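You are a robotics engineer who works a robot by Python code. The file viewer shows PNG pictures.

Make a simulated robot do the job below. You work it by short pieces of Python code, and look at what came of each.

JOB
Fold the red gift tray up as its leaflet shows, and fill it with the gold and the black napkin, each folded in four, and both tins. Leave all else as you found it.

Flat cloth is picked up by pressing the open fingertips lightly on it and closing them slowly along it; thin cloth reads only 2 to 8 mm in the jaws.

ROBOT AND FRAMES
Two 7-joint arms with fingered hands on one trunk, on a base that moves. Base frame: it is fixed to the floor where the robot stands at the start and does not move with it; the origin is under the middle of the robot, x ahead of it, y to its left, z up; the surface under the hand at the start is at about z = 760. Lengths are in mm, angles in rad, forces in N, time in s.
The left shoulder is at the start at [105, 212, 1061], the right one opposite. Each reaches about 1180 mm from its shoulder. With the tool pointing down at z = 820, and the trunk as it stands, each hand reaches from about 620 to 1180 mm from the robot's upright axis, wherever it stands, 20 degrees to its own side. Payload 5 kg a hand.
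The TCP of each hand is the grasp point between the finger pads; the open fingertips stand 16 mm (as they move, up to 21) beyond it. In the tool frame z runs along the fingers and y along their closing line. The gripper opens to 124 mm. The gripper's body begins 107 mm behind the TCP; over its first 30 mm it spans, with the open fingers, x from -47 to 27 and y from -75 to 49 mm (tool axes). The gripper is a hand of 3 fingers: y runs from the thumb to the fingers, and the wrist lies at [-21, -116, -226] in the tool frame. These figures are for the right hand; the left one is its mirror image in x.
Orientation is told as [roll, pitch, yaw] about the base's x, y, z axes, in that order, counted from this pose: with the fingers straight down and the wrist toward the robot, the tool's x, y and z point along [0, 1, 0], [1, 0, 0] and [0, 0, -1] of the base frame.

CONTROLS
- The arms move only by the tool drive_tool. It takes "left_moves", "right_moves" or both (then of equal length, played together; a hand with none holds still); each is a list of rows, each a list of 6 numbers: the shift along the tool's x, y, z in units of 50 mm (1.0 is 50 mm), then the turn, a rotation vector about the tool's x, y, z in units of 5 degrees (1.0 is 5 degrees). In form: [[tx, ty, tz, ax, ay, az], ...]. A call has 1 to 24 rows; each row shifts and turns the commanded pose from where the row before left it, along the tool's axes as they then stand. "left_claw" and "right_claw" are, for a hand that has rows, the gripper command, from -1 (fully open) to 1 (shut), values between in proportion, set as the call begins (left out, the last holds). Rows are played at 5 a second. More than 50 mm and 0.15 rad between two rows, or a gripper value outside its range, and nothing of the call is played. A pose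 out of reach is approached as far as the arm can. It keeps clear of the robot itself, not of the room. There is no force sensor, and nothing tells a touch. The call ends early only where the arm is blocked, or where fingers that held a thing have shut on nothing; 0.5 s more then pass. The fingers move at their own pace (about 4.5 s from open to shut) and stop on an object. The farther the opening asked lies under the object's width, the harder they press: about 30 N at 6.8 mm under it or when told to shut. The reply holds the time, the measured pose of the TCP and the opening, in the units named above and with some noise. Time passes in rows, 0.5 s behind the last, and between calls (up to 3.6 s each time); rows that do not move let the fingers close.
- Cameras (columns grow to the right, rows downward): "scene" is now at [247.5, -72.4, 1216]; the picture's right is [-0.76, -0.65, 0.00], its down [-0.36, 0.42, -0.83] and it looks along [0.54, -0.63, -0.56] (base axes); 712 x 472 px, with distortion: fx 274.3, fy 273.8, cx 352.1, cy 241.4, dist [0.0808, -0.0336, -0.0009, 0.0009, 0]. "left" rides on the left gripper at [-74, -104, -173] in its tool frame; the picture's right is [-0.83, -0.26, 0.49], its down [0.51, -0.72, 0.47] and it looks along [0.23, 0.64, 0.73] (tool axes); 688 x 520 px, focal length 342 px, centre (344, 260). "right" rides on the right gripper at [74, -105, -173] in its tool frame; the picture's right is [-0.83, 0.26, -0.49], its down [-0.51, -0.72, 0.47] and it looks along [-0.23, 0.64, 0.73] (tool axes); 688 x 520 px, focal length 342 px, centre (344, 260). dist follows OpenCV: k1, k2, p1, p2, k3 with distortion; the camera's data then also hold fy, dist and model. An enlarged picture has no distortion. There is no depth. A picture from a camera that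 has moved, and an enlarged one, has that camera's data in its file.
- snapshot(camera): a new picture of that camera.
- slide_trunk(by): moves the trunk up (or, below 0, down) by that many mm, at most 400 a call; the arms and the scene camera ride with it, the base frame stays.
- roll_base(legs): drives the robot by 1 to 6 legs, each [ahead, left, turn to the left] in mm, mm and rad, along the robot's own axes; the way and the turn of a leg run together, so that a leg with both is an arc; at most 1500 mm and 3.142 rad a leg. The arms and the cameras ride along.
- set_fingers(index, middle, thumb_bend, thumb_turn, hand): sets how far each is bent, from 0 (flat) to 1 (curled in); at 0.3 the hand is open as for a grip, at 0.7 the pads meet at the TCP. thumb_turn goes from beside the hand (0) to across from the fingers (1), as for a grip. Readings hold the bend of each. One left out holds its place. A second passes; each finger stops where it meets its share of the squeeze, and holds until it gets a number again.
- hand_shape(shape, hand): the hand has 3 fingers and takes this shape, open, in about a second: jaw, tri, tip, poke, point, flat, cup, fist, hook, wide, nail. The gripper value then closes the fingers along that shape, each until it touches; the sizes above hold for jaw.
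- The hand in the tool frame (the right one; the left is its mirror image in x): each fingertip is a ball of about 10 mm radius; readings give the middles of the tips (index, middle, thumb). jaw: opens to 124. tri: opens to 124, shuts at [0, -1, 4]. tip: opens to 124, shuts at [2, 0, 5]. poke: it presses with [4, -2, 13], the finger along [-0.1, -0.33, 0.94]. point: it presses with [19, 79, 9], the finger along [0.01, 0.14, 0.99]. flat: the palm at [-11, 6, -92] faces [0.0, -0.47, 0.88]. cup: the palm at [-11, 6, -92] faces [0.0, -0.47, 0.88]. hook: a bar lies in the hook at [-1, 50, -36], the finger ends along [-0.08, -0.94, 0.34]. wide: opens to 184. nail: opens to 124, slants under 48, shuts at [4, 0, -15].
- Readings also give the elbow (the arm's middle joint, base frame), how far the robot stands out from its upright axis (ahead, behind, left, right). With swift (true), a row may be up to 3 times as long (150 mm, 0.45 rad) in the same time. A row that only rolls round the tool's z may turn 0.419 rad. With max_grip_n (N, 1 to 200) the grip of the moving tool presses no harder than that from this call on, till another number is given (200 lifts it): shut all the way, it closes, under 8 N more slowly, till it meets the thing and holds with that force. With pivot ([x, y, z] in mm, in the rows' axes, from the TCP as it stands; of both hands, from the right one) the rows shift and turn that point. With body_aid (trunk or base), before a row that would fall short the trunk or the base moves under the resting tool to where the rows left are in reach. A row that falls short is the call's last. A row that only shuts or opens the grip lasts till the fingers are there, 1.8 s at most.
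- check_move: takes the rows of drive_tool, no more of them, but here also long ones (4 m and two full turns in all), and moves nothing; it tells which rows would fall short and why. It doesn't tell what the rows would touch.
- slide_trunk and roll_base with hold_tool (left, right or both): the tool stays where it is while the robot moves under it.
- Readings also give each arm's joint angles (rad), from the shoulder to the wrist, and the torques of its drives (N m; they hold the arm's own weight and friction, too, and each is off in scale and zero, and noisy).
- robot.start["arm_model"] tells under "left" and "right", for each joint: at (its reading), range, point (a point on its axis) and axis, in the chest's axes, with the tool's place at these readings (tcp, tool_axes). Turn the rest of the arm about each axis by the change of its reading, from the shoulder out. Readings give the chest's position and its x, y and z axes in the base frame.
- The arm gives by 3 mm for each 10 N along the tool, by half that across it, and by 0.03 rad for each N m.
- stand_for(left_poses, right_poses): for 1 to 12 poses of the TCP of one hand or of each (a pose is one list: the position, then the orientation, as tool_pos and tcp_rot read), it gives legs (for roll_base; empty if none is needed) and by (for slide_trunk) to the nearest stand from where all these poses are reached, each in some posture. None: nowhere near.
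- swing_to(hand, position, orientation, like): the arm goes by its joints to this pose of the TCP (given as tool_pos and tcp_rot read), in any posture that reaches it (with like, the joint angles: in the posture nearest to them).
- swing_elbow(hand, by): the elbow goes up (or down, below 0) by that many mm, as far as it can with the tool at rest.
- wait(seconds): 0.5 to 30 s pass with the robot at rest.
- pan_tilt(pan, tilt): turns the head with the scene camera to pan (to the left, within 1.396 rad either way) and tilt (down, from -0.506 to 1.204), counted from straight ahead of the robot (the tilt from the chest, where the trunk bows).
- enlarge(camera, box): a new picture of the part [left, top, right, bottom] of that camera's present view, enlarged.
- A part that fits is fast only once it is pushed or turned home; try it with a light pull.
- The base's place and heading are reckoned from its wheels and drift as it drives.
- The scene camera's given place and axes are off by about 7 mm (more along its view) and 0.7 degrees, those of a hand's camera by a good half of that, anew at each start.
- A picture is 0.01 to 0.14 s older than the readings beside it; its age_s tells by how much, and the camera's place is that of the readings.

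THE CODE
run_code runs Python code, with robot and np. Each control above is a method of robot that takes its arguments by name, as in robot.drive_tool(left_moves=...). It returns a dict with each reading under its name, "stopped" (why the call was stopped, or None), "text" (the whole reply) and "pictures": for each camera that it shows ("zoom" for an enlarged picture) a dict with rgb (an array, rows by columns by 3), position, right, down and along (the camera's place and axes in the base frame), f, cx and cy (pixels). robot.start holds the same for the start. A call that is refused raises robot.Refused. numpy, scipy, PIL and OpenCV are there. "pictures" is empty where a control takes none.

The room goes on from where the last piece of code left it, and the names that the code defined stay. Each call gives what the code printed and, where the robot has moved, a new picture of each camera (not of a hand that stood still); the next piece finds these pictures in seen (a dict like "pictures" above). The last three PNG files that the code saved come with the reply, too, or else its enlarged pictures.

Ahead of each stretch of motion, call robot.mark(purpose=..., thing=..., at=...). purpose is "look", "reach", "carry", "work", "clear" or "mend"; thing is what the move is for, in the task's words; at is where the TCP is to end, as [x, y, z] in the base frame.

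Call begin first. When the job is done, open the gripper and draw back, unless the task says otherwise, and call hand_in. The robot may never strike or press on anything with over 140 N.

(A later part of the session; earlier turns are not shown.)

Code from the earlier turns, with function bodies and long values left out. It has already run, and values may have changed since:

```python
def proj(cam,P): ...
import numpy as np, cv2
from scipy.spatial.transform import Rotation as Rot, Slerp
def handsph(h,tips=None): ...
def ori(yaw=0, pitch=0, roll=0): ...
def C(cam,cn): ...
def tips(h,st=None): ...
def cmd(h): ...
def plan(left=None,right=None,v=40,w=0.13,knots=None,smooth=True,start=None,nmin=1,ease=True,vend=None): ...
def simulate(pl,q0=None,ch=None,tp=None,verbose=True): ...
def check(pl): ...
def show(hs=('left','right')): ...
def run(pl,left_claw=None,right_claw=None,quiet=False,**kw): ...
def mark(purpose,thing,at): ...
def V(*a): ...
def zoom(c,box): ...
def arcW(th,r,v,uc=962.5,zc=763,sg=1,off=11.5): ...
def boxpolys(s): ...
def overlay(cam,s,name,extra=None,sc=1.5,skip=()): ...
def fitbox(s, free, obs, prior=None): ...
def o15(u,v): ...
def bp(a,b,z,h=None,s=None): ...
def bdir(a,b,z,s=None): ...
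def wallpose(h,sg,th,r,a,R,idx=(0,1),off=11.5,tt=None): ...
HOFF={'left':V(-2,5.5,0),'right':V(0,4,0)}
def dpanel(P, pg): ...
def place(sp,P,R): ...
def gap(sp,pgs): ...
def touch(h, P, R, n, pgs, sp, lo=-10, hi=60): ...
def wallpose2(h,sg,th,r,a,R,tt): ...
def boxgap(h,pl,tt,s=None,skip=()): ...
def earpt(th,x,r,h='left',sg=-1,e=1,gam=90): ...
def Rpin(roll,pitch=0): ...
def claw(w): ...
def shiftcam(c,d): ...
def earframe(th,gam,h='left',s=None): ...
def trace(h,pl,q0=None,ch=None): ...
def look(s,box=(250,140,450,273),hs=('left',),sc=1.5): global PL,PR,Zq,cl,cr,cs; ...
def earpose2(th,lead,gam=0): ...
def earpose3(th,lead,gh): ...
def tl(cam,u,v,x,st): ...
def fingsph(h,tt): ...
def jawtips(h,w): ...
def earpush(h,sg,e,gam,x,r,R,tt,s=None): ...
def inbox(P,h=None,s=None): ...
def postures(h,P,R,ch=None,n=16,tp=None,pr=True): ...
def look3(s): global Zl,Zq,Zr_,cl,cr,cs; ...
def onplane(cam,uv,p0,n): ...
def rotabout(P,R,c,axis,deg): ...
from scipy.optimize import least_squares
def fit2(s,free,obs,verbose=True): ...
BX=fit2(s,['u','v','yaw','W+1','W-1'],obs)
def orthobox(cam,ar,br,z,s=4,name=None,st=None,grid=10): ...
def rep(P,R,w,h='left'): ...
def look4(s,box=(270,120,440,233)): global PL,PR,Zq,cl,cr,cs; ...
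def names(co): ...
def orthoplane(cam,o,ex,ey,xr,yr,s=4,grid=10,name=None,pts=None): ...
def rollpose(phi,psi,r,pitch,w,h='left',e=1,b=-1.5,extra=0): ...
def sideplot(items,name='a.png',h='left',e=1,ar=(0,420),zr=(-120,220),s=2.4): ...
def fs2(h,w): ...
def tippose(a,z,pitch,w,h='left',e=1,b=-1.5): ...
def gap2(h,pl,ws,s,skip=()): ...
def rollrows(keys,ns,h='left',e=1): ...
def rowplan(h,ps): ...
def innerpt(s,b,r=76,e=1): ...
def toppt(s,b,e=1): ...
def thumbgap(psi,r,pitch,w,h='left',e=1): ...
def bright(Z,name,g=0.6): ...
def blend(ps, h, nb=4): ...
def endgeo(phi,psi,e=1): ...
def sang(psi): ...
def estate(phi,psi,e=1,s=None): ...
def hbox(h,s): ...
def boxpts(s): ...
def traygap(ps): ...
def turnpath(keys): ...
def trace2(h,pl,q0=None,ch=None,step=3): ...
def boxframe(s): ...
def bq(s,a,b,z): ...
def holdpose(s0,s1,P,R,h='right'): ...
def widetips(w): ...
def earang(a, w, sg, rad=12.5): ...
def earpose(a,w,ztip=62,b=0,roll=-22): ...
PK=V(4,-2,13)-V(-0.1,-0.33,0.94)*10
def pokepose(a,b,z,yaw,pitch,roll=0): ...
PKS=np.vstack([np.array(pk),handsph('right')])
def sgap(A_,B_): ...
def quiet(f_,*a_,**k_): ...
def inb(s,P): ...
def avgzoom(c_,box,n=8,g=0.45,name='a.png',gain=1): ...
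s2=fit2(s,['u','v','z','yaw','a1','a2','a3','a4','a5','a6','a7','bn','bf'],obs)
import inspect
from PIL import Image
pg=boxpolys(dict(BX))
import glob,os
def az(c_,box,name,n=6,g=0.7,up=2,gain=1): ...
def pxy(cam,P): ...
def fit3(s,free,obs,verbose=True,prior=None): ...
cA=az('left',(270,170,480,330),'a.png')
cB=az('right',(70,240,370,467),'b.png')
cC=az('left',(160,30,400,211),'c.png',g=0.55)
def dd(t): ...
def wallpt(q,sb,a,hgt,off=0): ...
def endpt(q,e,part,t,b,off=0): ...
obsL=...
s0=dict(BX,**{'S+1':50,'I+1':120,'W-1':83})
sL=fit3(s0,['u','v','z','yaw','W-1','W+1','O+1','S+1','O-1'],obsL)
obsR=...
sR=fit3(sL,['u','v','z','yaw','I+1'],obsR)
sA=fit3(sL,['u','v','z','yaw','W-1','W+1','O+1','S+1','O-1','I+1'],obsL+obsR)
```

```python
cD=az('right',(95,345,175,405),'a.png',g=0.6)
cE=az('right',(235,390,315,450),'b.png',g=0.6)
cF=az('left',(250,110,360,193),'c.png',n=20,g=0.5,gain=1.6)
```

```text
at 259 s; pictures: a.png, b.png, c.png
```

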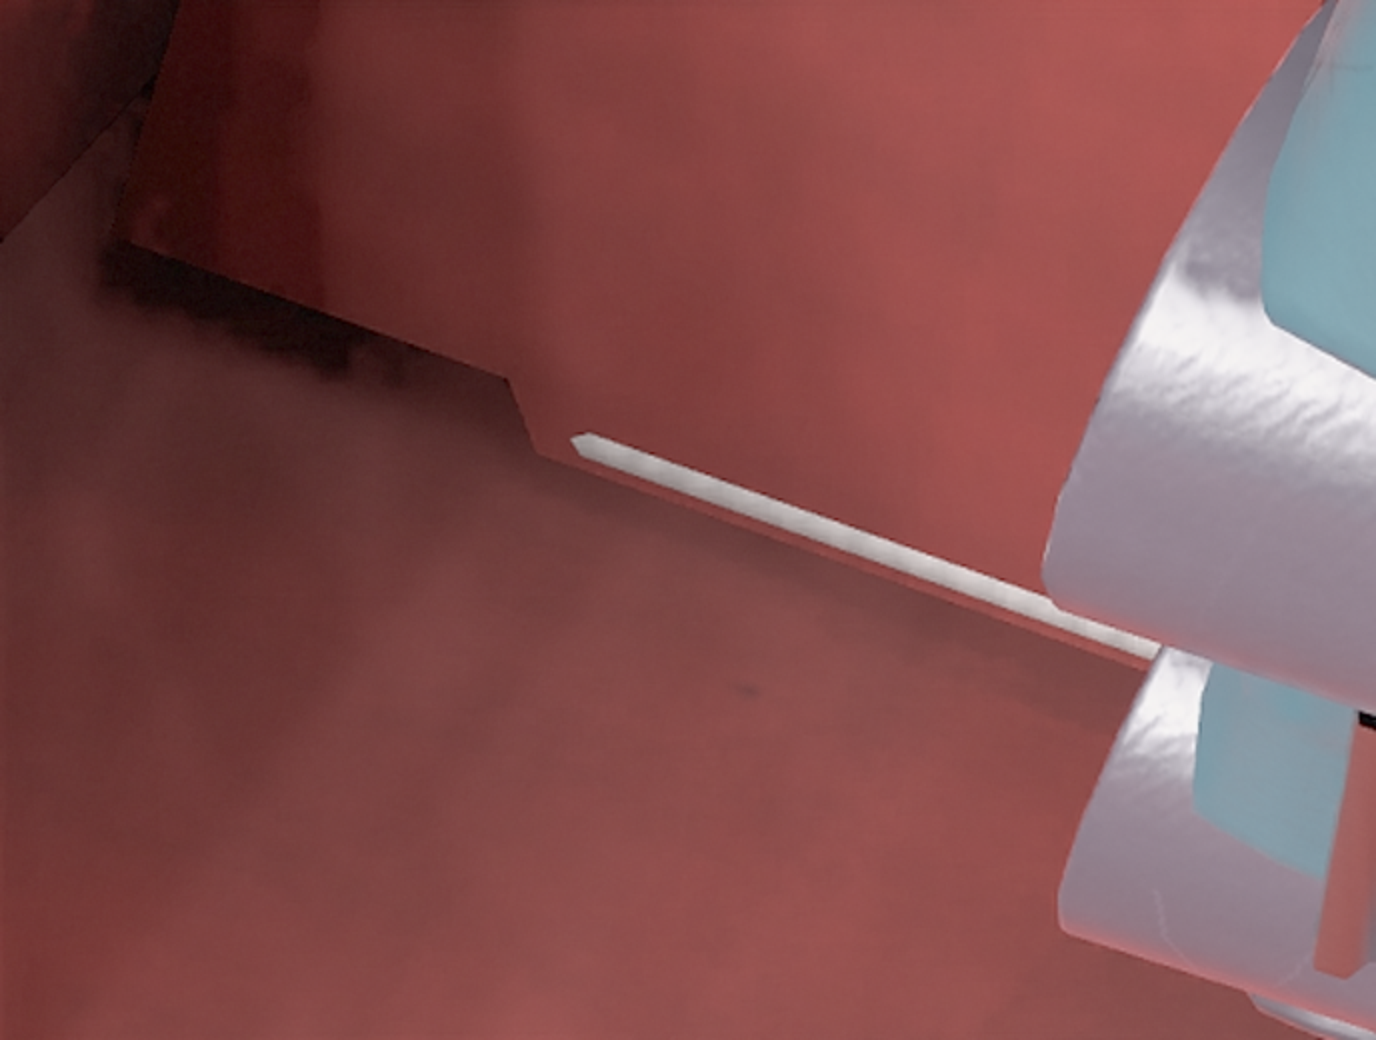

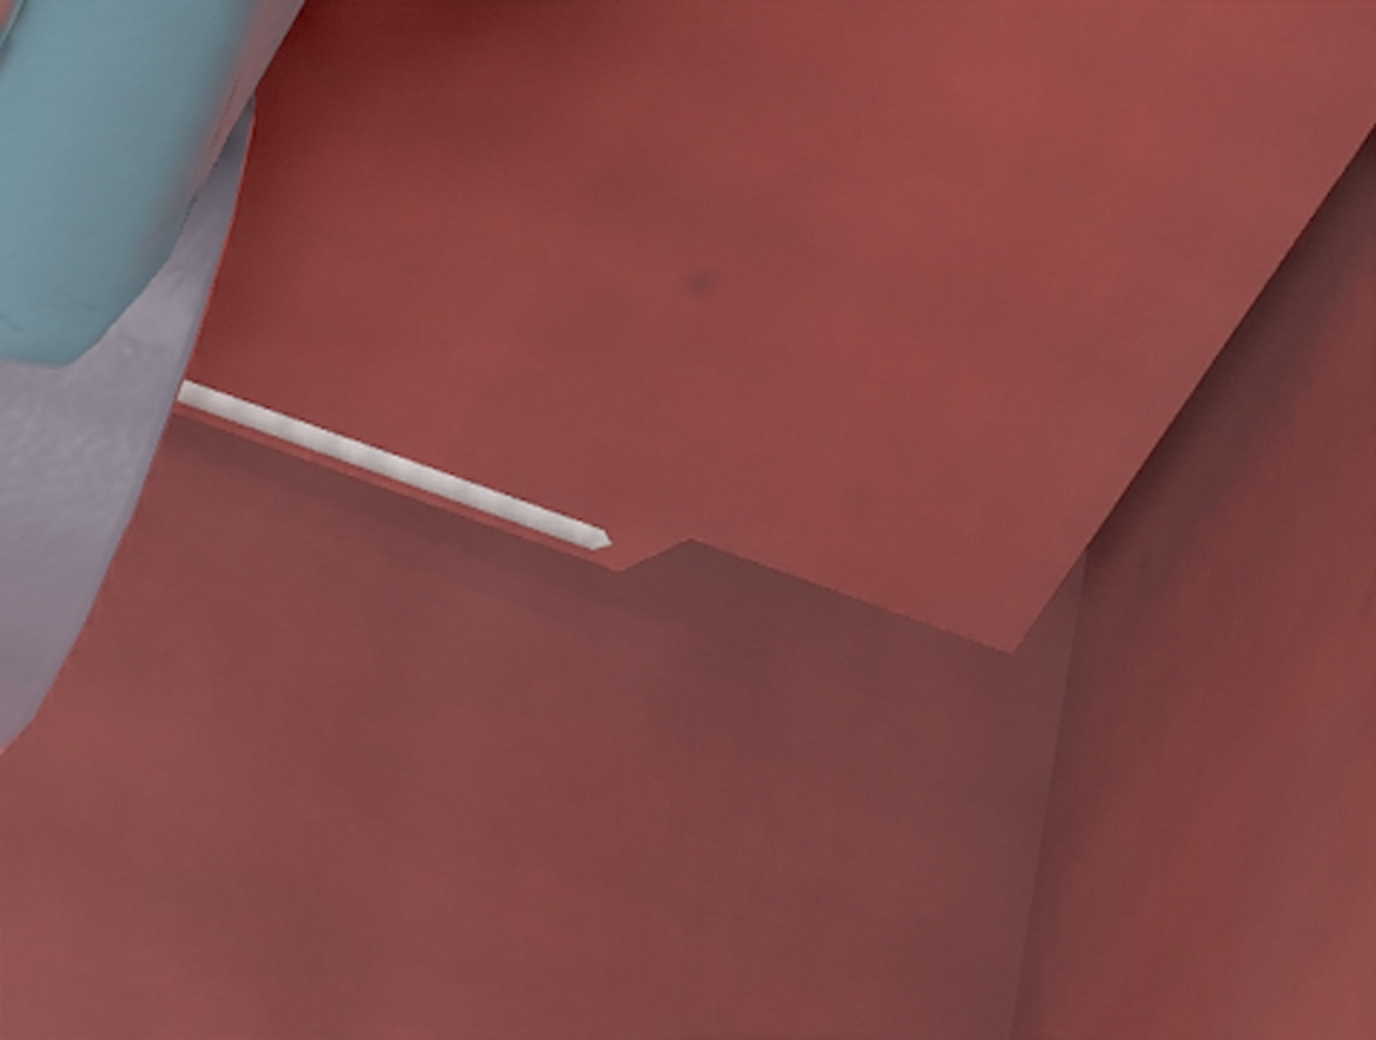

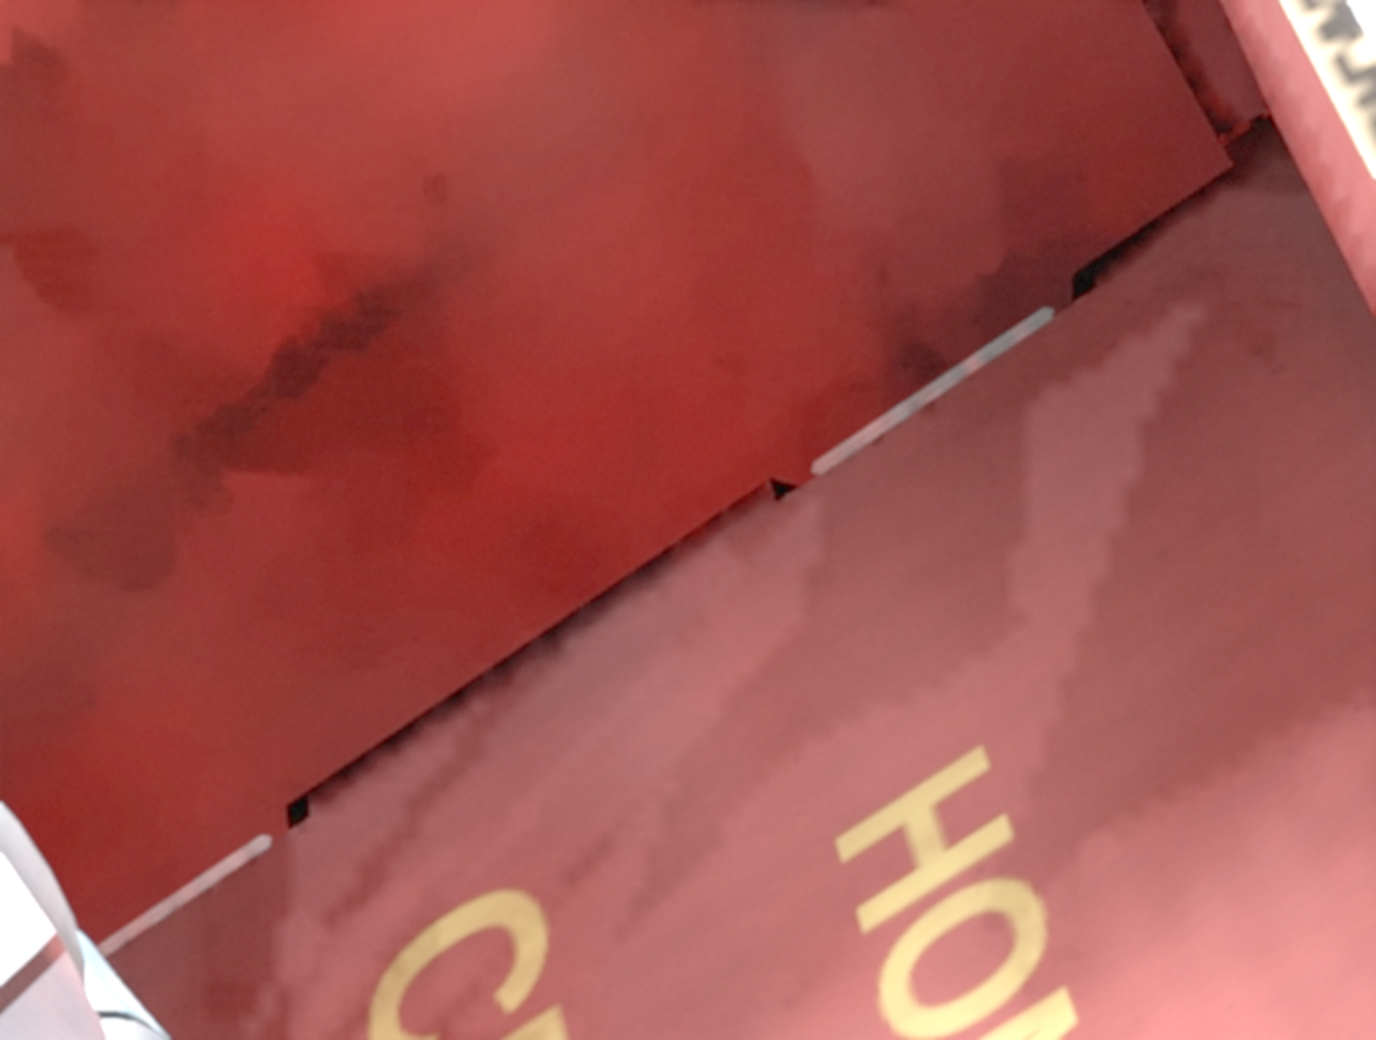

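```python
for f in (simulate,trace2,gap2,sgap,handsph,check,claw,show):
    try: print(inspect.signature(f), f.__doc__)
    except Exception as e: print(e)
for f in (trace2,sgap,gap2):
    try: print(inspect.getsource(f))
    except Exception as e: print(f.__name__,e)
print(PK, np.array(PKS).shape)
pL,RL=cmd('left');pR,RR=cmd('right')
o_,ea,eb,ez=boxframe(sL)
PLn=pL+ea*4.5+eb*(-16)+V(0,0,33)
pl=plan(left=[(PLn,ori(sL['yaw']-90+1,0))],v=45)
simulate(pl)
print(len(pl['left']))
```

```text
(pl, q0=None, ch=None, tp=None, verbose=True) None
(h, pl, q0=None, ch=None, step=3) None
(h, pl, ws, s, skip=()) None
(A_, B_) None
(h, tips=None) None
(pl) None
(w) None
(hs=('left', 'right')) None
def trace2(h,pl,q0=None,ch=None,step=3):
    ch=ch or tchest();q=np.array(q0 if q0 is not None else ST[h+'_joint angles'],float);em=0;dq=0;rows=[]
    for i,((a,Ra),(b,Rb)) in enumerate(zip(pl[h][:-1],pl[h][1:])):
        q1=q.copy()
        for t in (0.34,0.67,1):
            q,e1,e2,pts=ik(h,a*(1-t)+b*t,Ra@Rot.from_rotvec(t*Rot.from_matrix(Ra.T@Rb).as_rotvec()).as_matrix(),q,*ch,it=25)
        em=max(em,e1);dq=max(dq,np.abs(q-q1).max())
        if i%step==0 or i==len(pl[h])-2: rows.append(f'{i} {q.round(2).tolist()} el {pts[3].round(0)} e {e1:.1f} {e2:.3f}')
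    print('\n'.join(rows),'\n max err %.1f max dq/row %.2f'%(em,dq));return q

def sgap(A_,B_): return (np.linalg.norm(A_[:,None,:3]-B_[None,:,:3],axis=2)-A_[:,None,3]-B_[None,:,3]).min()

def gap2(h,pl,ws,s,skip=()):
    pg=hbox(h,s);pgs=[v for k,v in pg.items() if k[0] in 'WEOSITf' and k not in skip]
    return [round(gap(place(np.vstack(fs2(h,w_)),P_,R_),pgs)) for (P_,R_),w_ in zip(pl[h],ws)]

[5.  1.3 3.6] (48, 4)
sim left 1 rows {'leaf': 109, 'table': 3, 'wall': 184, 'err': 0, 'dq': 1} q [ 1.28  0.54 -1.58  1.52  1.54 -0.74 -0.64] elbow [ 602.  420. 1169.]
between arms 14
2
at 259 s; pictures: none, as the robot has not moved
```

```python
BX.update(u=866.8,v=-168.9,yaw=5.5)
RLn=ori(sL['yaw']-90+1,0)
for b_ in (45,55,62):
  for (yw_,pt,rl) in ((95,24,5),(95,30,5),(95,18,5),(100,30,10)):
    Pp,Rp=pokepose(109,b_,76,yw_,pt,rl)
    pl=plan(left=[(PLn,RLn)],right=[(Pp,Rp)],v=20)
    print(b_,yw_,pt,rl,end=' ');simulate(pl)
```

```text
45 95 24 5 sim left 2 rows {'leaf': 109, 'table': 3, 'wall': 184, 'err': 0, 'dq': 0} q [ 1.28  0.54 -1.58  1.52  1.54 -0.74 -0.64] elbow [ 602.  420. 1169.]
sim right 2 rows {'leaf': 29, 'table': 80, 'wall': 70, 'err': 0, 'dq': 0} q [ 1.24  0.56 -1.45  1.1   2.42 -1.04 -1.58] elbow [ 591. -443. 1163.]
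between arms 14
45 95 30 5 sim left 2 rows {'leaf': 109, 'table': 3, 'wall': 184, 'err': 0, 'dq': 0} q [ 1.28  0.54 -1.58  1.52  1.54 -0.74 -0.64] elbow [ 602.  420. 1169.]
sim right 2 rows {'leaf': 12, 'table': 80, 'wall': 70, 'err': 0, 'dq': 0} q [ 1.19  0.55 -1.39  1.06  2.49 -1.09 -1.66] elbow [ 583. -439. 1145.]
between arms 14
45 95 18 5 sim left 2 rows {'leaf': 109, 'table': 3, 'wall': 184, 'err': 0, 'dq': 0} q [ 1.28  0.54 -1.58  1.52  1.54 -0.74 -0.64] elbow [ 602.  420. 1169.]
sim right 2 rows {'leaf': 42, 'table': 80, 'wall': 70, 'err': 0, 'dq': 0} q [ 1.3   0.56 -1.52  1.15  2.34 -1.   -1.49] elbow [ 601. -442. 1181.]
between arms 14
45 100 30 10 sim left 2 rows {'leaf': 109, 'table': 3, 'wall': 184, 'err': 0, 'dq': 0} q [ 1.28  0.54 -1.58  1.52  1.54 -0.74 -0.64] elbow [ 602.  420. 1169.]
sim right 2 rows {'leaf': 29, 'table': 80, 'wall': 50, 'err': 0, 'dq': 1} q [ 1.23  0.47 -1.42  0.9   2.51 -1.26 -1.65] elbow [ 604. -404. 1149.]
between arms 14
55 95 24 5 sim left 2 rows {'leaf': 109, 'table': 3, 'wall': 184, 'err': 0, 'dq': 0} q [ 1.28  0.54 -1.58  1.52  1.54 -0.74 -0.64] elbow [ 602.  420. 1169.]
sim right 2 rows {'leaf': 35, 'table': 80, 'wall': 69, 'err': 0, 'dq': 0} q [ 1.25  0.54 -1.45  1.06  2.42 -1.06 -1.59] elbow [ 597. -433. 1163.]
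between arms 14
55 95 30 5 sim left 2 rows {'leaf': 109, 'table': 3, 'wall': 184, 'err': 0, 'dq': 0} q [ 1.28  0.54 -1.58  1.52  1.54 -0.74 -0.64] elbow [ 602.  420. 1169.]
sim right 2 rows {'leaf': 17, 'table': 80, 'wall': 69, 'err': 0, 'dq': 1} q [ 1.2   0.53 -1.39  1.01  2.5  -1.11 -1.67] elbow [ 589. -430. 1145.]
between arms 14
55 95 18 5 sim left 2 rows {'leaf': 109, 'table': 3, 'wall': 184, 'err': 0, 'dq': 0} q [ 1.28  0.54 -1.58  1.52  1.54 -0.74 -0.64] elbow [ 602.  420. 1169.]
sim right 2 rows {'leaf': 42, 'table': 80, 'wall': 69, 'err': 0, 'dq': 0} q [ 1.3   0.54 -1.51  1.1   2.34 -1.02 -1.5 ] elbow [ 606. -433. 1181.]
between arms 14
55 100 30 10 sim left 2 rows {'leaf': 109, 'table': 3, 'wall': 184, 'err': 0, 'dq': 0} q [ 1.28  0.54 -1.58  1.52  1.54 -0.74 -0.64] elbow [ 602.  420. 1169.]
sim right 2 rows {'leaf': 35, 'table': 80, 'wall': 40, 'err': 0, 'dq': 1} q [ 1.23  0.44 -1.42  0.85  2.51 -1.28 -1.66] elbow [ 610. -392. 1150.]
between arms 14
62 95 24 5 sim left 2 rows {'leaf': 109, 'table': 3, 'wall': 184, 'err': 0, 'dq': 0} q [ 1.28  0.54 -1.58  1.52  1.54 -0.74 -0.64] elbow [ 602.  420. 1169.]
sim right 2 rows {'leaf': 38, 'table': 80, 'wall': 63, 'err': 0, 'dq': 0} q [ 1.25  0.52 -1.45  1.03  2.42 -1.08 -1.59] elbow [ 601. -426. 1163.]
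between arms 14
62 95 30 5 sim left 2 rows {'leaf': 109, 'table': 3, 'wall': 184, 'err': 0, 'dq': 0} q [ 1.28  0.54 -1.58  1.52  1.54 -0.74 -0.64] elbow [ 602.  420. 1169.]
sim right 2 rows {'leaf': 21, 'table': 80, 'wall': 63, 'err': 0, 'dq': 1} q [ 1.21  0.51 -1.39  0.98  2.5  -1.13 -1.67] elbow [ 593. -422. 1146.]
between arms 14
62 95 18 5 sim left 2 rows {'leaf': 109, 'table': 3, 'wall': 184, 'err': 0, 'dq': 0} q [ 1.28  0.54 -1.58  1.52  1.54 -0.74 -0.64] elbow [ 602.  420. 1169.]
sim right 2 rows {'leaf': 42, 'table': 80, 'wall': 62, 'err': 0, 'dq': 0} q [ 1.3   0.52 -1.51  1.07  2.35 -1.04 -1.51] elbow [ 610. -427. 1181.]
between arms 14
62 100 30 10 sim left 2 rows {'leaf': 109, 'table': 3, 'wall': 184, 'err': 0, 'dq': 0} q [ 1.28  0.54 -1.58  1.52  1.54 -0.74 -0.64] elbow [ 602.  420. 1169.]
sim right 2 rows {'leaf': 39, 'table': 80, 'wall': 33, 'err': 0, 'dq': 2} q [ 1.24  0.42 -1.41  0.81  2.51 -1.3  -1.67] elbow [ 615. -383. 1150.]
between arms 14
at 259 s; pictures: none, as the robot has not moved
```

```python
Pp,Rp=pokepose(109,52,70,95,22,5)
print('gap hands',sgap(place(np.array(handsph('left')),PLn,RLn),place(np.array(PKS),Pp,Rp)), sgap(place(np.array(handsph('left')),PLn,RLn),place(np.array(PKS),*cmd('right'))))
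mark('mend','inner wall of the tray',PLn)
pl=plan(left=[(PLn,RLn)],v=10)
print(len(pl['left']))
```

```text
gap hands 20.286547225351686 27.57250442226443
7
at 259 s; pictures: none, as the robot has not moved
```

```python
pl=plan(left=[(PLn,RLn)],v=14)
run(pl,left_claw=claw(14))
run(rowplan('left',[cmd('left')]*4),left_claw=1,max_grip_n=12)
show(('left',))
cA=az('left',(230,170,500,375),'a.png',n=3)
cB=az('right',(70,240,370,467),'b.png',n=3)
```

```text
left tcp [833.  -46.2 812.7] off cmd [-0.5 -0.5 -0.5] [ 0.1  0.1 -0.1] w 14.4 jaw bend [0.68, 0.67, 0.67, 1.0]
   tips [[826.4, -61.1, 808.5], [849.1, -60.5, 808.5], [831.1, -35.4, 811.1]] tool [[-8.0, 14.2, 4.2], [14.6, 15.9, 4.1], [-0.8, -10.9, 1.6]]
   q [1.27, 0.54, -1.57, 1.52, 1.54, -0.75, -0.64] tq [42.5, -2.3, 21.4, 9.9, 0.5, 0.9, 0.1] elbow [ 601.  419. 1167.] {'leaf': 110, 'table': 38, 'wall': 195}
t 260.5 between arms 31 stopped None
left tcp [832.4 -46.4 812.2] off cmd [-1.1 -0.7 -1. ] [ 0.1  0.2 -0.1] w 9.0 jaw bend [0.68, 0.68, 0.68, 1.0]
   tips [[824.6, -61.3, 808.1], [850.0, -58.9, 808.5], [831.3, -35.3, 809.1]] tool [[-9.3, 14.1, 4.1], [16.3, 14.2, 3.6], [0.0, -11.1, 3.1]]
   q [1.27, 0.54, -1.57, 1.52, 1.54, -0.75, -0.64] tq [42.7, -1.3, 21.1, 10.3, 0.4, 0.9, 0.2] elbow [ 601.  419. 1167.] {'leaf': 108, 'table': 37, 'wall': 196}
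t 261.8 between arms 31 stopped None
left tcp [832.4 -46.4 812.2] off cmd [-1.1 -0.7 -1. ] [ 0.1  0.2 -0.1] w 9.0 jaw bend [0.68, 0.68, 0.68, 1.0]
   tips [[824.6, -61.3, 808.1], [850.0, -58.9, 808.5], [831.3, -35.3, 809.1]] tool [[-9.3, 14.1, 4.1], [16.3, 14.2, 3.6], [0.0, -11.1, 3.1]]
   q [1.27, 0.54, -1.57, 1.52, 1.54, -0.75, -0.64] tq [42.7, -1.3, 21.1, 10.3, 0.4, 0.9, 0.2] elbow [ 601.  419. 1167.] {'leaf': 108, 'table': 37, 'wall': 196}
t 261.8 between arms 31 stopped None
at 262 s; pictures: scene, left, a.png, b.png
```

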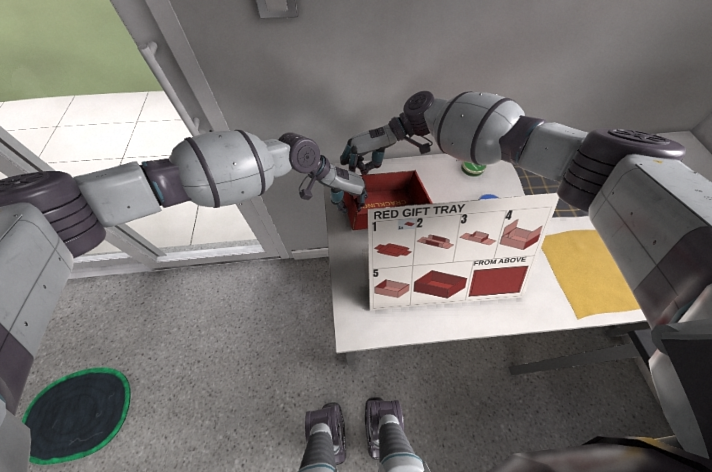

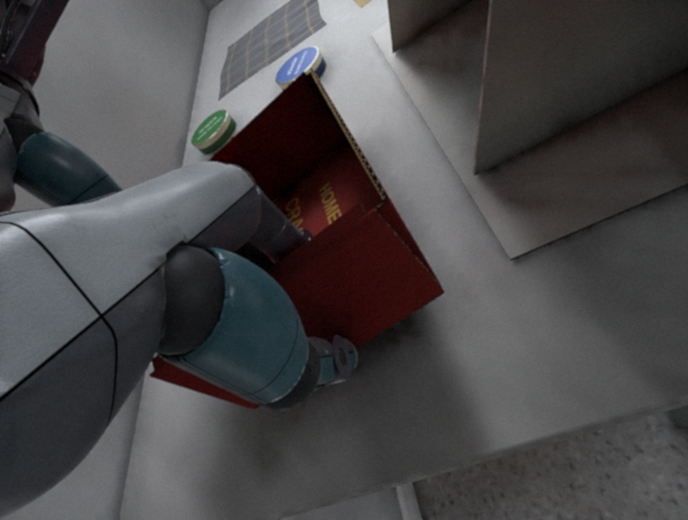

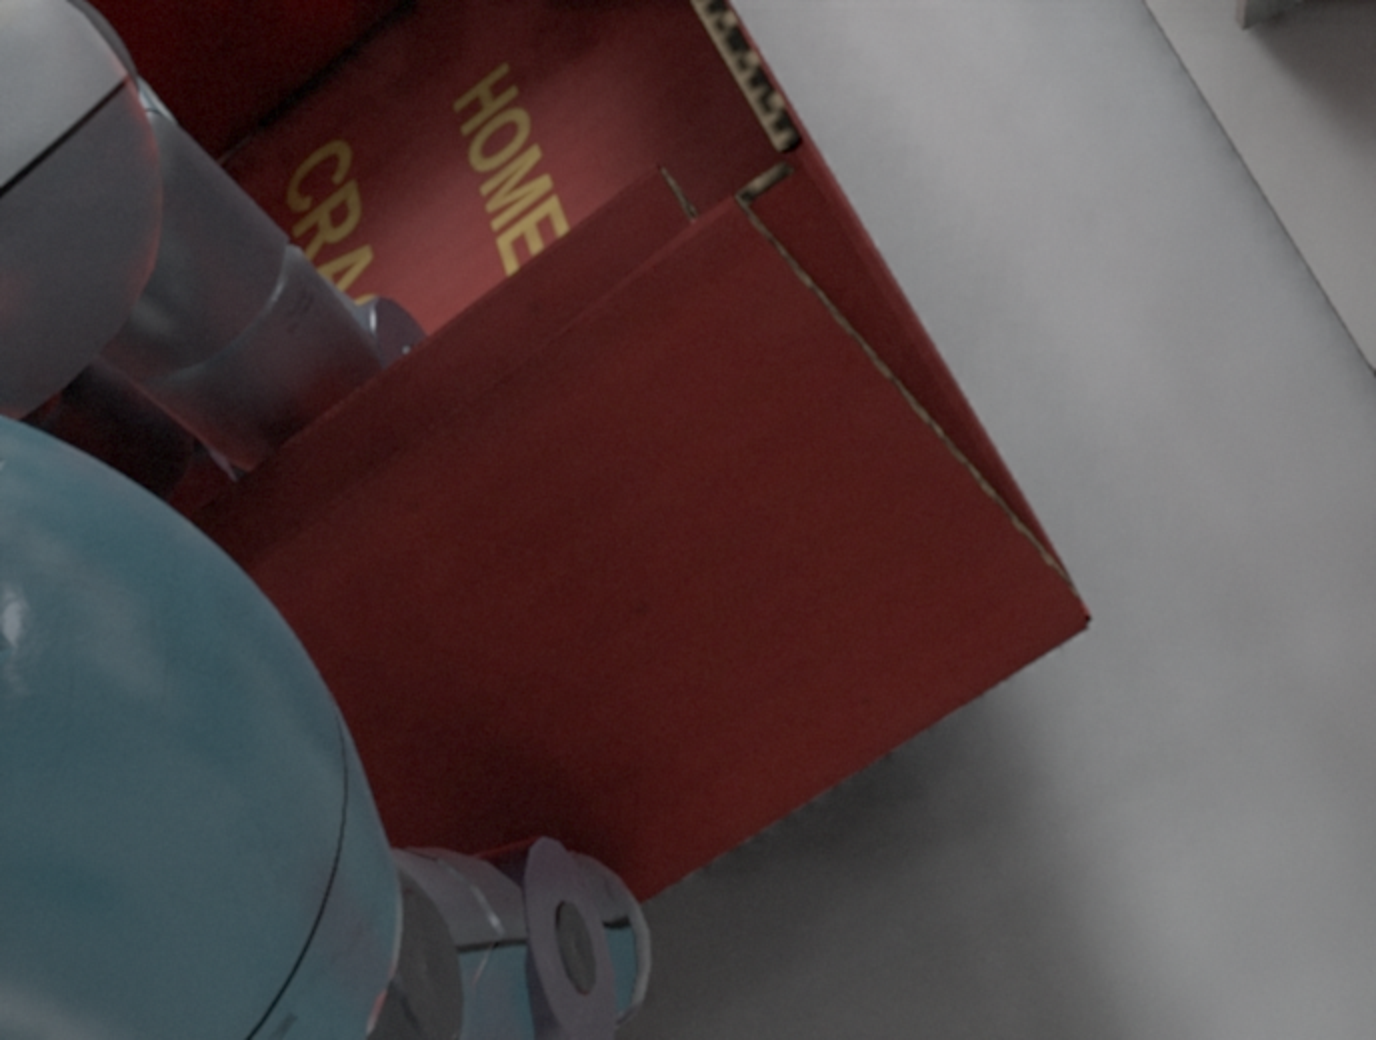

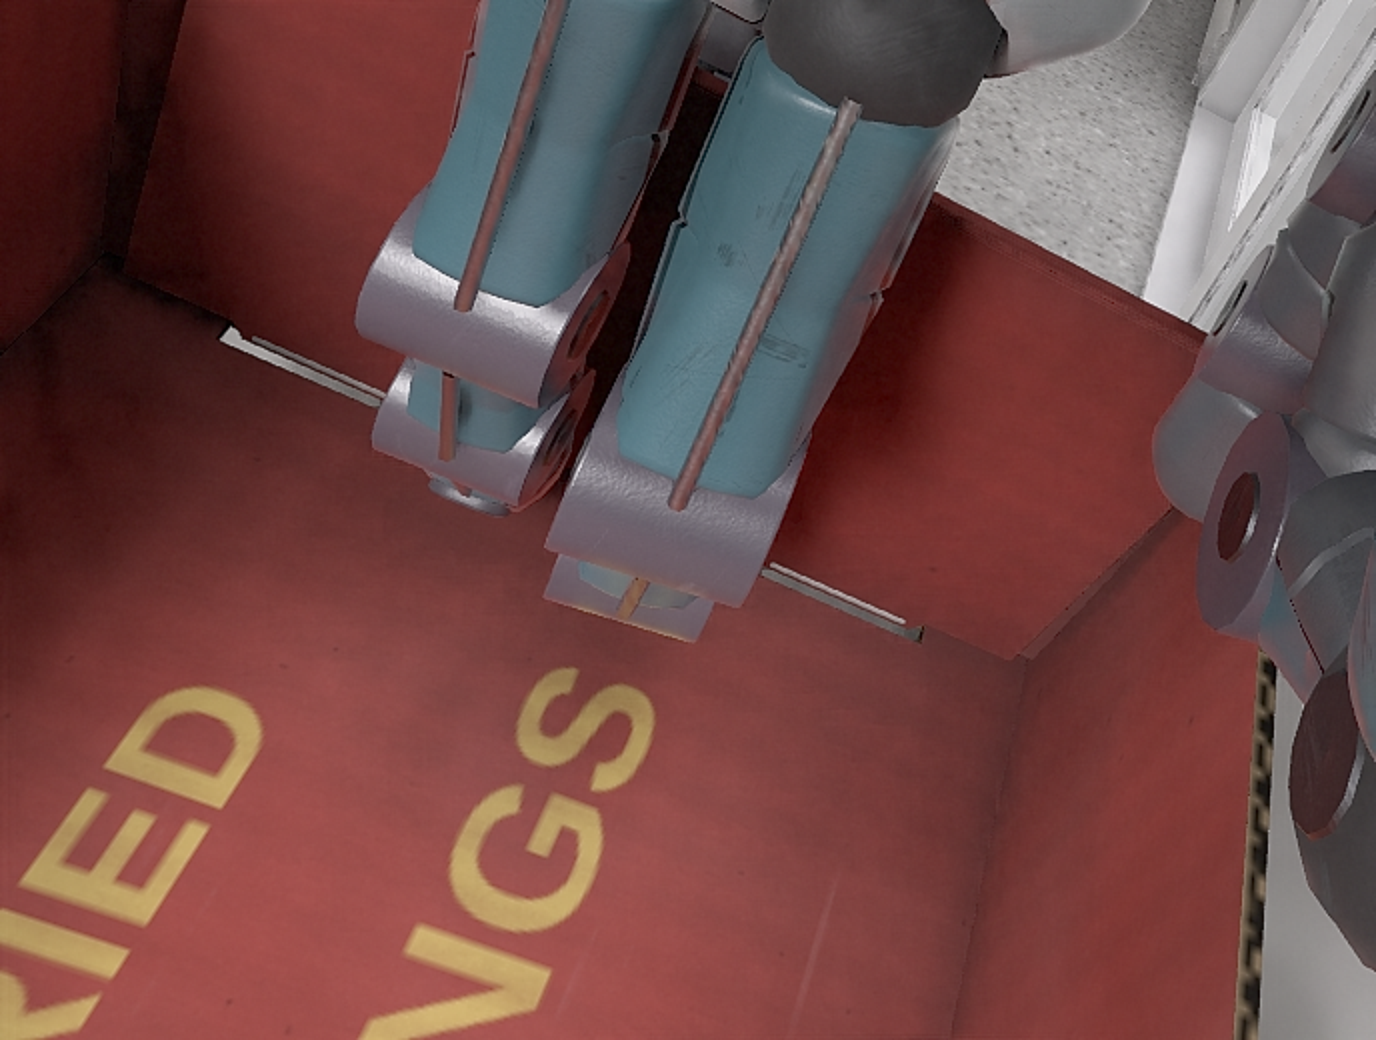

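```python
cC=az('left',(160,30,400,211),'a.png',g=0.55,n=4)
cB2=az('right',(0,150,400,452),'b.png',n=3)
cS=az('scene',(290,130,450,236),'c.png',n=3)
```

```text
at 262 s; pictures: a.png, b.png, c.png
```

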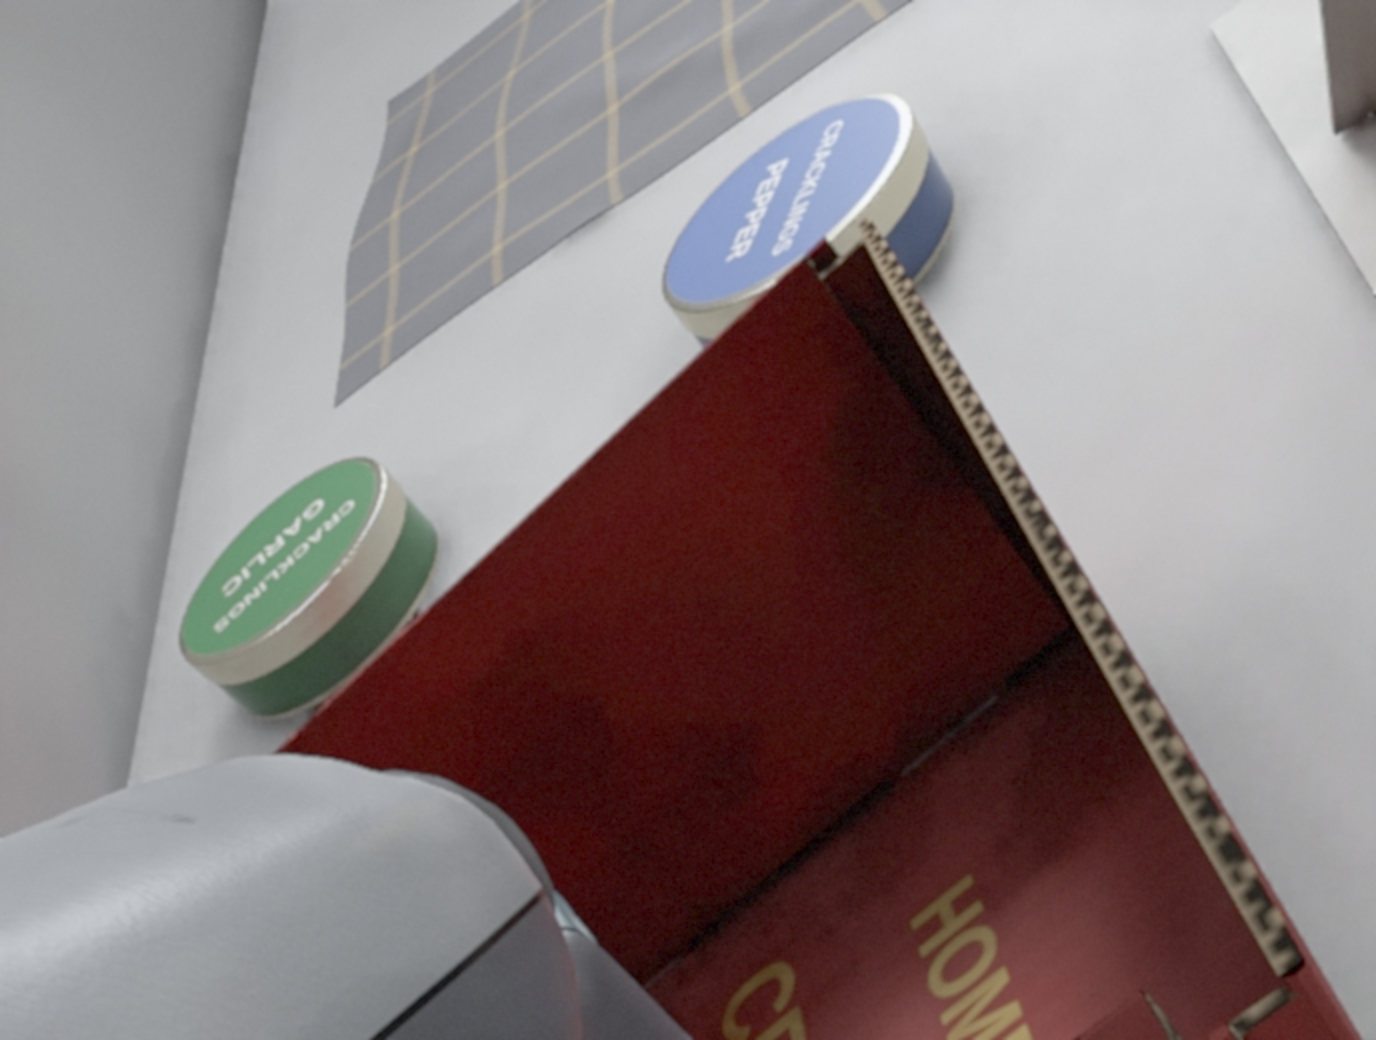

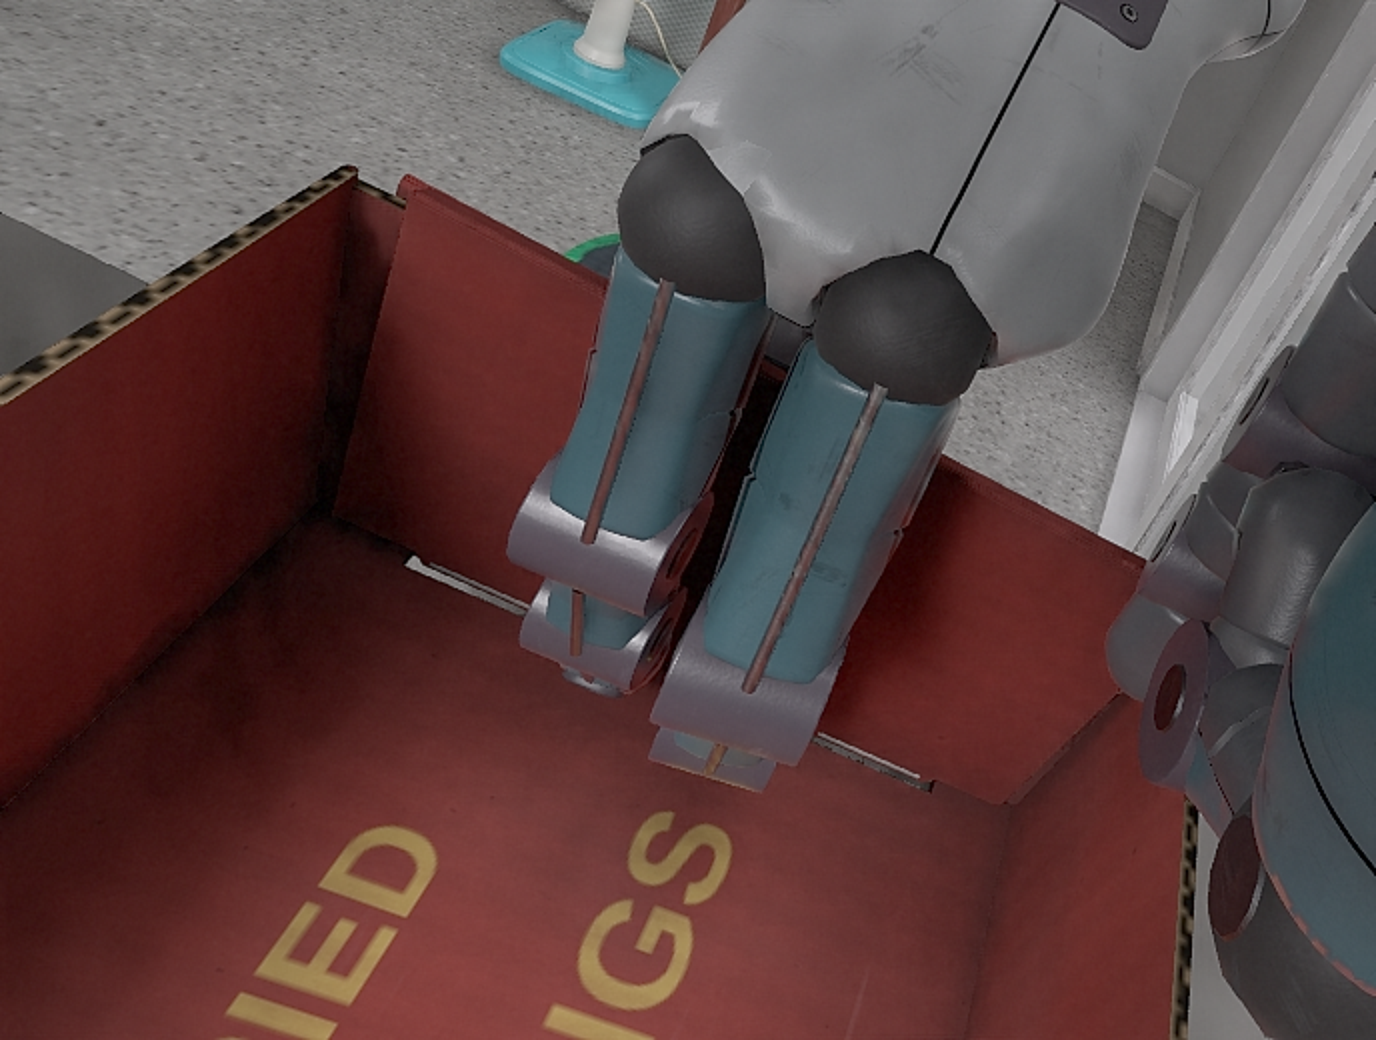

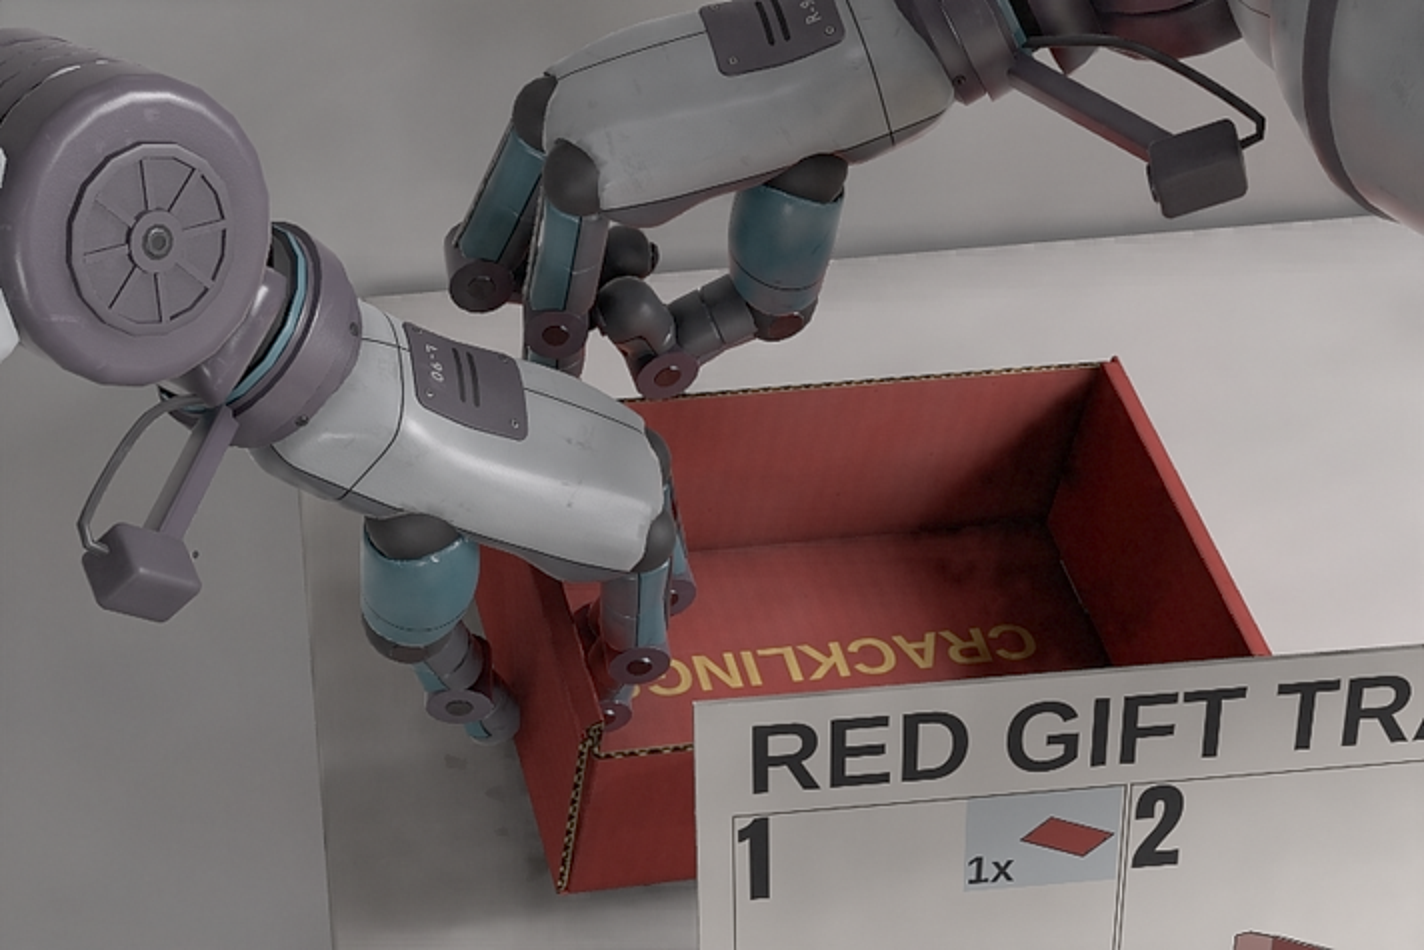

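```python
obsL=[(cA,(1090,622),lambda q:endpt(q,1,'O',-1,-78.5,1.25)),
(cA,(742,199),lambda q:endpt(q,1,'O',80,-78.5,1.0)),
(cA,(692,218),lambda q:endpt(q,1,'S',0,-74.5,1.25)),
(cA,(664,171),lambda q:endpt(q,1,'S',6,-74.5,1.25)),
(cA,(793,148),lambda q:wallpt(q,-1,115.5,78)),
(cC,(824,240),lambda q:endpt(q,-1,'O',81,-78.5,0)),
(cC,(866,225),lambda q:wallpt(q,-1,-115.5,78)),
(cC,(1000,697),lambda q:bq(q,-109.75,-53,1.25)),
(cC,(902,772),lambda q:bq(q,-109.75,-28,1.25))]
obsR=[(cB2,(350,168),lambda q:wallpt(q,-1,115.5,78)),
(cB2,(410,197),lambda q:endpt(q,1,'I',0,-74.5,1.25)),
(cB2,(335,515),lambda q:endpt(q,1,'I',76,-71,1.25)),
(cB2,(1005,803),lambda q:endpt(q,1,'I',76,71,1.25)),
(cB2,(405,562),lambda q:bq(q,109.8,-56,1.25)),
(cB2,(931,792),lambda q:bq(q,109.8,56,1.25))]
obsS=[(cS,(560,892),lambda q:endpt(q,1,'O',-1,-78.5,1.25)),(cS,(1115,358),lambda q:endpt(q,-1,'O',81,78.5,0)),(cS,(597,757),lambda q:wallpt(q,-1,115.5,78))]
s0=dict(sL,**{'S+1':60,'I+1':120})
sL2=fit3(s0,['u','v','z','yaw','tilt','lean','W-1','O+1','S+1'],obsL,prior={'W-1':(83.5,1),'O+1':(89,1)})
sR2=fit3(sL2,['u','v','z','yaw','tilt','lean','S+1','I+1'],obsR)
sA2=fit3(sL2,['u','v','z','yaw','tilt','lean','W-1','O+1','S+1','I+1'],obsL+obsR+obsS)
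for s_ in (sL2,sR2,sA2):
    print([inb(s_,t-HOFF['left']).round(1).tolist() for t in tips('left')], inb(s_,tips('right')[0]-HOFF['right']).round(1))
    print('  corners z',[bq(s_,a_,b_,0)[2].round(1) for a_ in (117,-117) for b_ in (-76,76)])
```

```text
{'u': 852.4, 'v': -162.5, 'z': 785.2, 'yaw': 5.8, 'tilt': -6.6, 'lean': 4.7, 'W-1': 83.8, 'O+1': 89.1, 'S+1': 74.4} [[0.1, -1.2], [-0.5, 0.4], [-0.1, 0.0], [-0.0, 0.0], [0.3, 0.6], [0.0, -1.4], [0.4, 0.2], [0.1, 0.0], [-0.4, 1.5]]
{'u': 851.7, 'v': -168.7, 'z': 782.6, 'yaw': 7.1, 'tilt': -6.6, 'lean': 4.7, 'S+1': 77.1, 'I+1': 103.6} [[0.2, -0.0], [-0.3, -0.0], [-0.4, -0.6], [-0.4, 0.1], [0.5, 0.7], [0.4, -0.2]]
{'u': 850.3, 'v': -166.2, 'z': 780.0, 'yaw': 6.3, 'tilt': -6.1, 'lean': 5.7, 'W-1': 82.8, 'O+1': 91.0, 'S+1': 58.8, 'I+1': 120.5} [[2.5, -4.3], [1.0, -1.5], [1.7, -1.6], [1.3, -1.9], [3.7, -0.6], [0.9, 0.2], [2.5, 0.6], [2.0, -0.5], [2.1, 1.2], [3.3, 0.6], [3.1, 1.1], [1.8, -1.0], [-1.5, 2.1], [2.6, 0.5], [-1.0, 1.1], [2.6, -0.9], [-2.2, -6.9], [1.9, -1.8]]
[[101.4, -16.7, 16.1], [101.3, 8.8, 18.6], [126.5, -7.2, 15.0]] [96.8 62.5 76.7]
  corners z [np.float64(804.7), np.float64(792.4), np.float64(778.0), np.float64(765.7)]
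[[108.1, -13.4, 18.1], [107.4, 12.1, 20.7], [133.0, -3.4, 17.1]] [101.7  65.5  78.9]
  corners z [np.float64(802.3), np.float64(789.9), np.float64(775.3), np.float64(762.9)]
[[105.4, -14.3, 21.6], [105.0, 11.2, 24.6], [130.5, -4.5, 20.9]] [99.7 63.7 83.6]
  corners z [np.float64(800.1), np.float64(785.0), np.float64(775.1), np.float64(760.0)]
at 262 s; pictures: none, as the robot has not moved
```

```python
o_,ea,eb,ez=boxframe(sL2)
ah=V(ea[0],ea[1],0);ah/=np.linalg.norm(ah)
ang=np.arcsin(eb[2]/np.hypot(eb[2],ez[2]))
pL,RL=cmd('left')
for sg in (1,-1):
    Q=Rot.from_rotvec(ah*sg*abs(ang)).as_matrix()
    if abs((Q@eb)[2])<abs(eb[2]): break
RLn=Q@RL
PLn=V(pL[0]+8,pL[1]+1.5,779.5)
print(np.degrees(ang),(Q@eb).round(3),PLn,pL)
mark('mend','red gift tray',PLn)
pl=plan(left=[(PLn,RLn)],v=10);simulate(pl)
run(pl,left_claw=1,max_grip_n=7)
cA=az('left',(230,170,500,375),'a.png',n=3)
cB2=az('right',(40,230,400,502),'b.png',n=3)
```

```text
-4.656779735427101 [0.994 0.111 0.001] [841.54720348 -44.18823672 779.5       ] [833.54720348 -45.68823672 813.2       ]
sim left 5 rows {'leaf': 108, 'table': 4, 'wall': 196, 'err': 0, 'dq': 0} q [ 1.24  0.53 -1.6   1.5   1.45 -0.66 -0.64] elbow [ 596.  416. 1153.]
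between arms 31
left tcp [840.4 -45.  779.3] off cmd [-1.2 -0.8 -0.2] [-0.3  0.  -0.1] w 8.0 jaw bend [0.68, 0.68, 0.68, 1.0]
   tips [[834.7, -59.5, 775.0], [857.0, -57.5, 776.5], [840.0, -31.4, 776.6]] tool [[-7.4, 13.8, 3.8], [15.1, 14.0, 4.1], [0.8, -13.6, 2.7]]
   q [1.24, 0.53, -1.6, 1.5, 1.46, -0.65, -0.65] tq [42.3, -1.2, 20.3, 9.7, 0.2, 1.1, 0.2] elbow [ 596.  415. 1155.] {'leaf': 112, 'table': 5, 'wall': 206}
t 263.3 between arms 31 stopped None
at 263 s; pictures: scene, left, a.png, b.png
```

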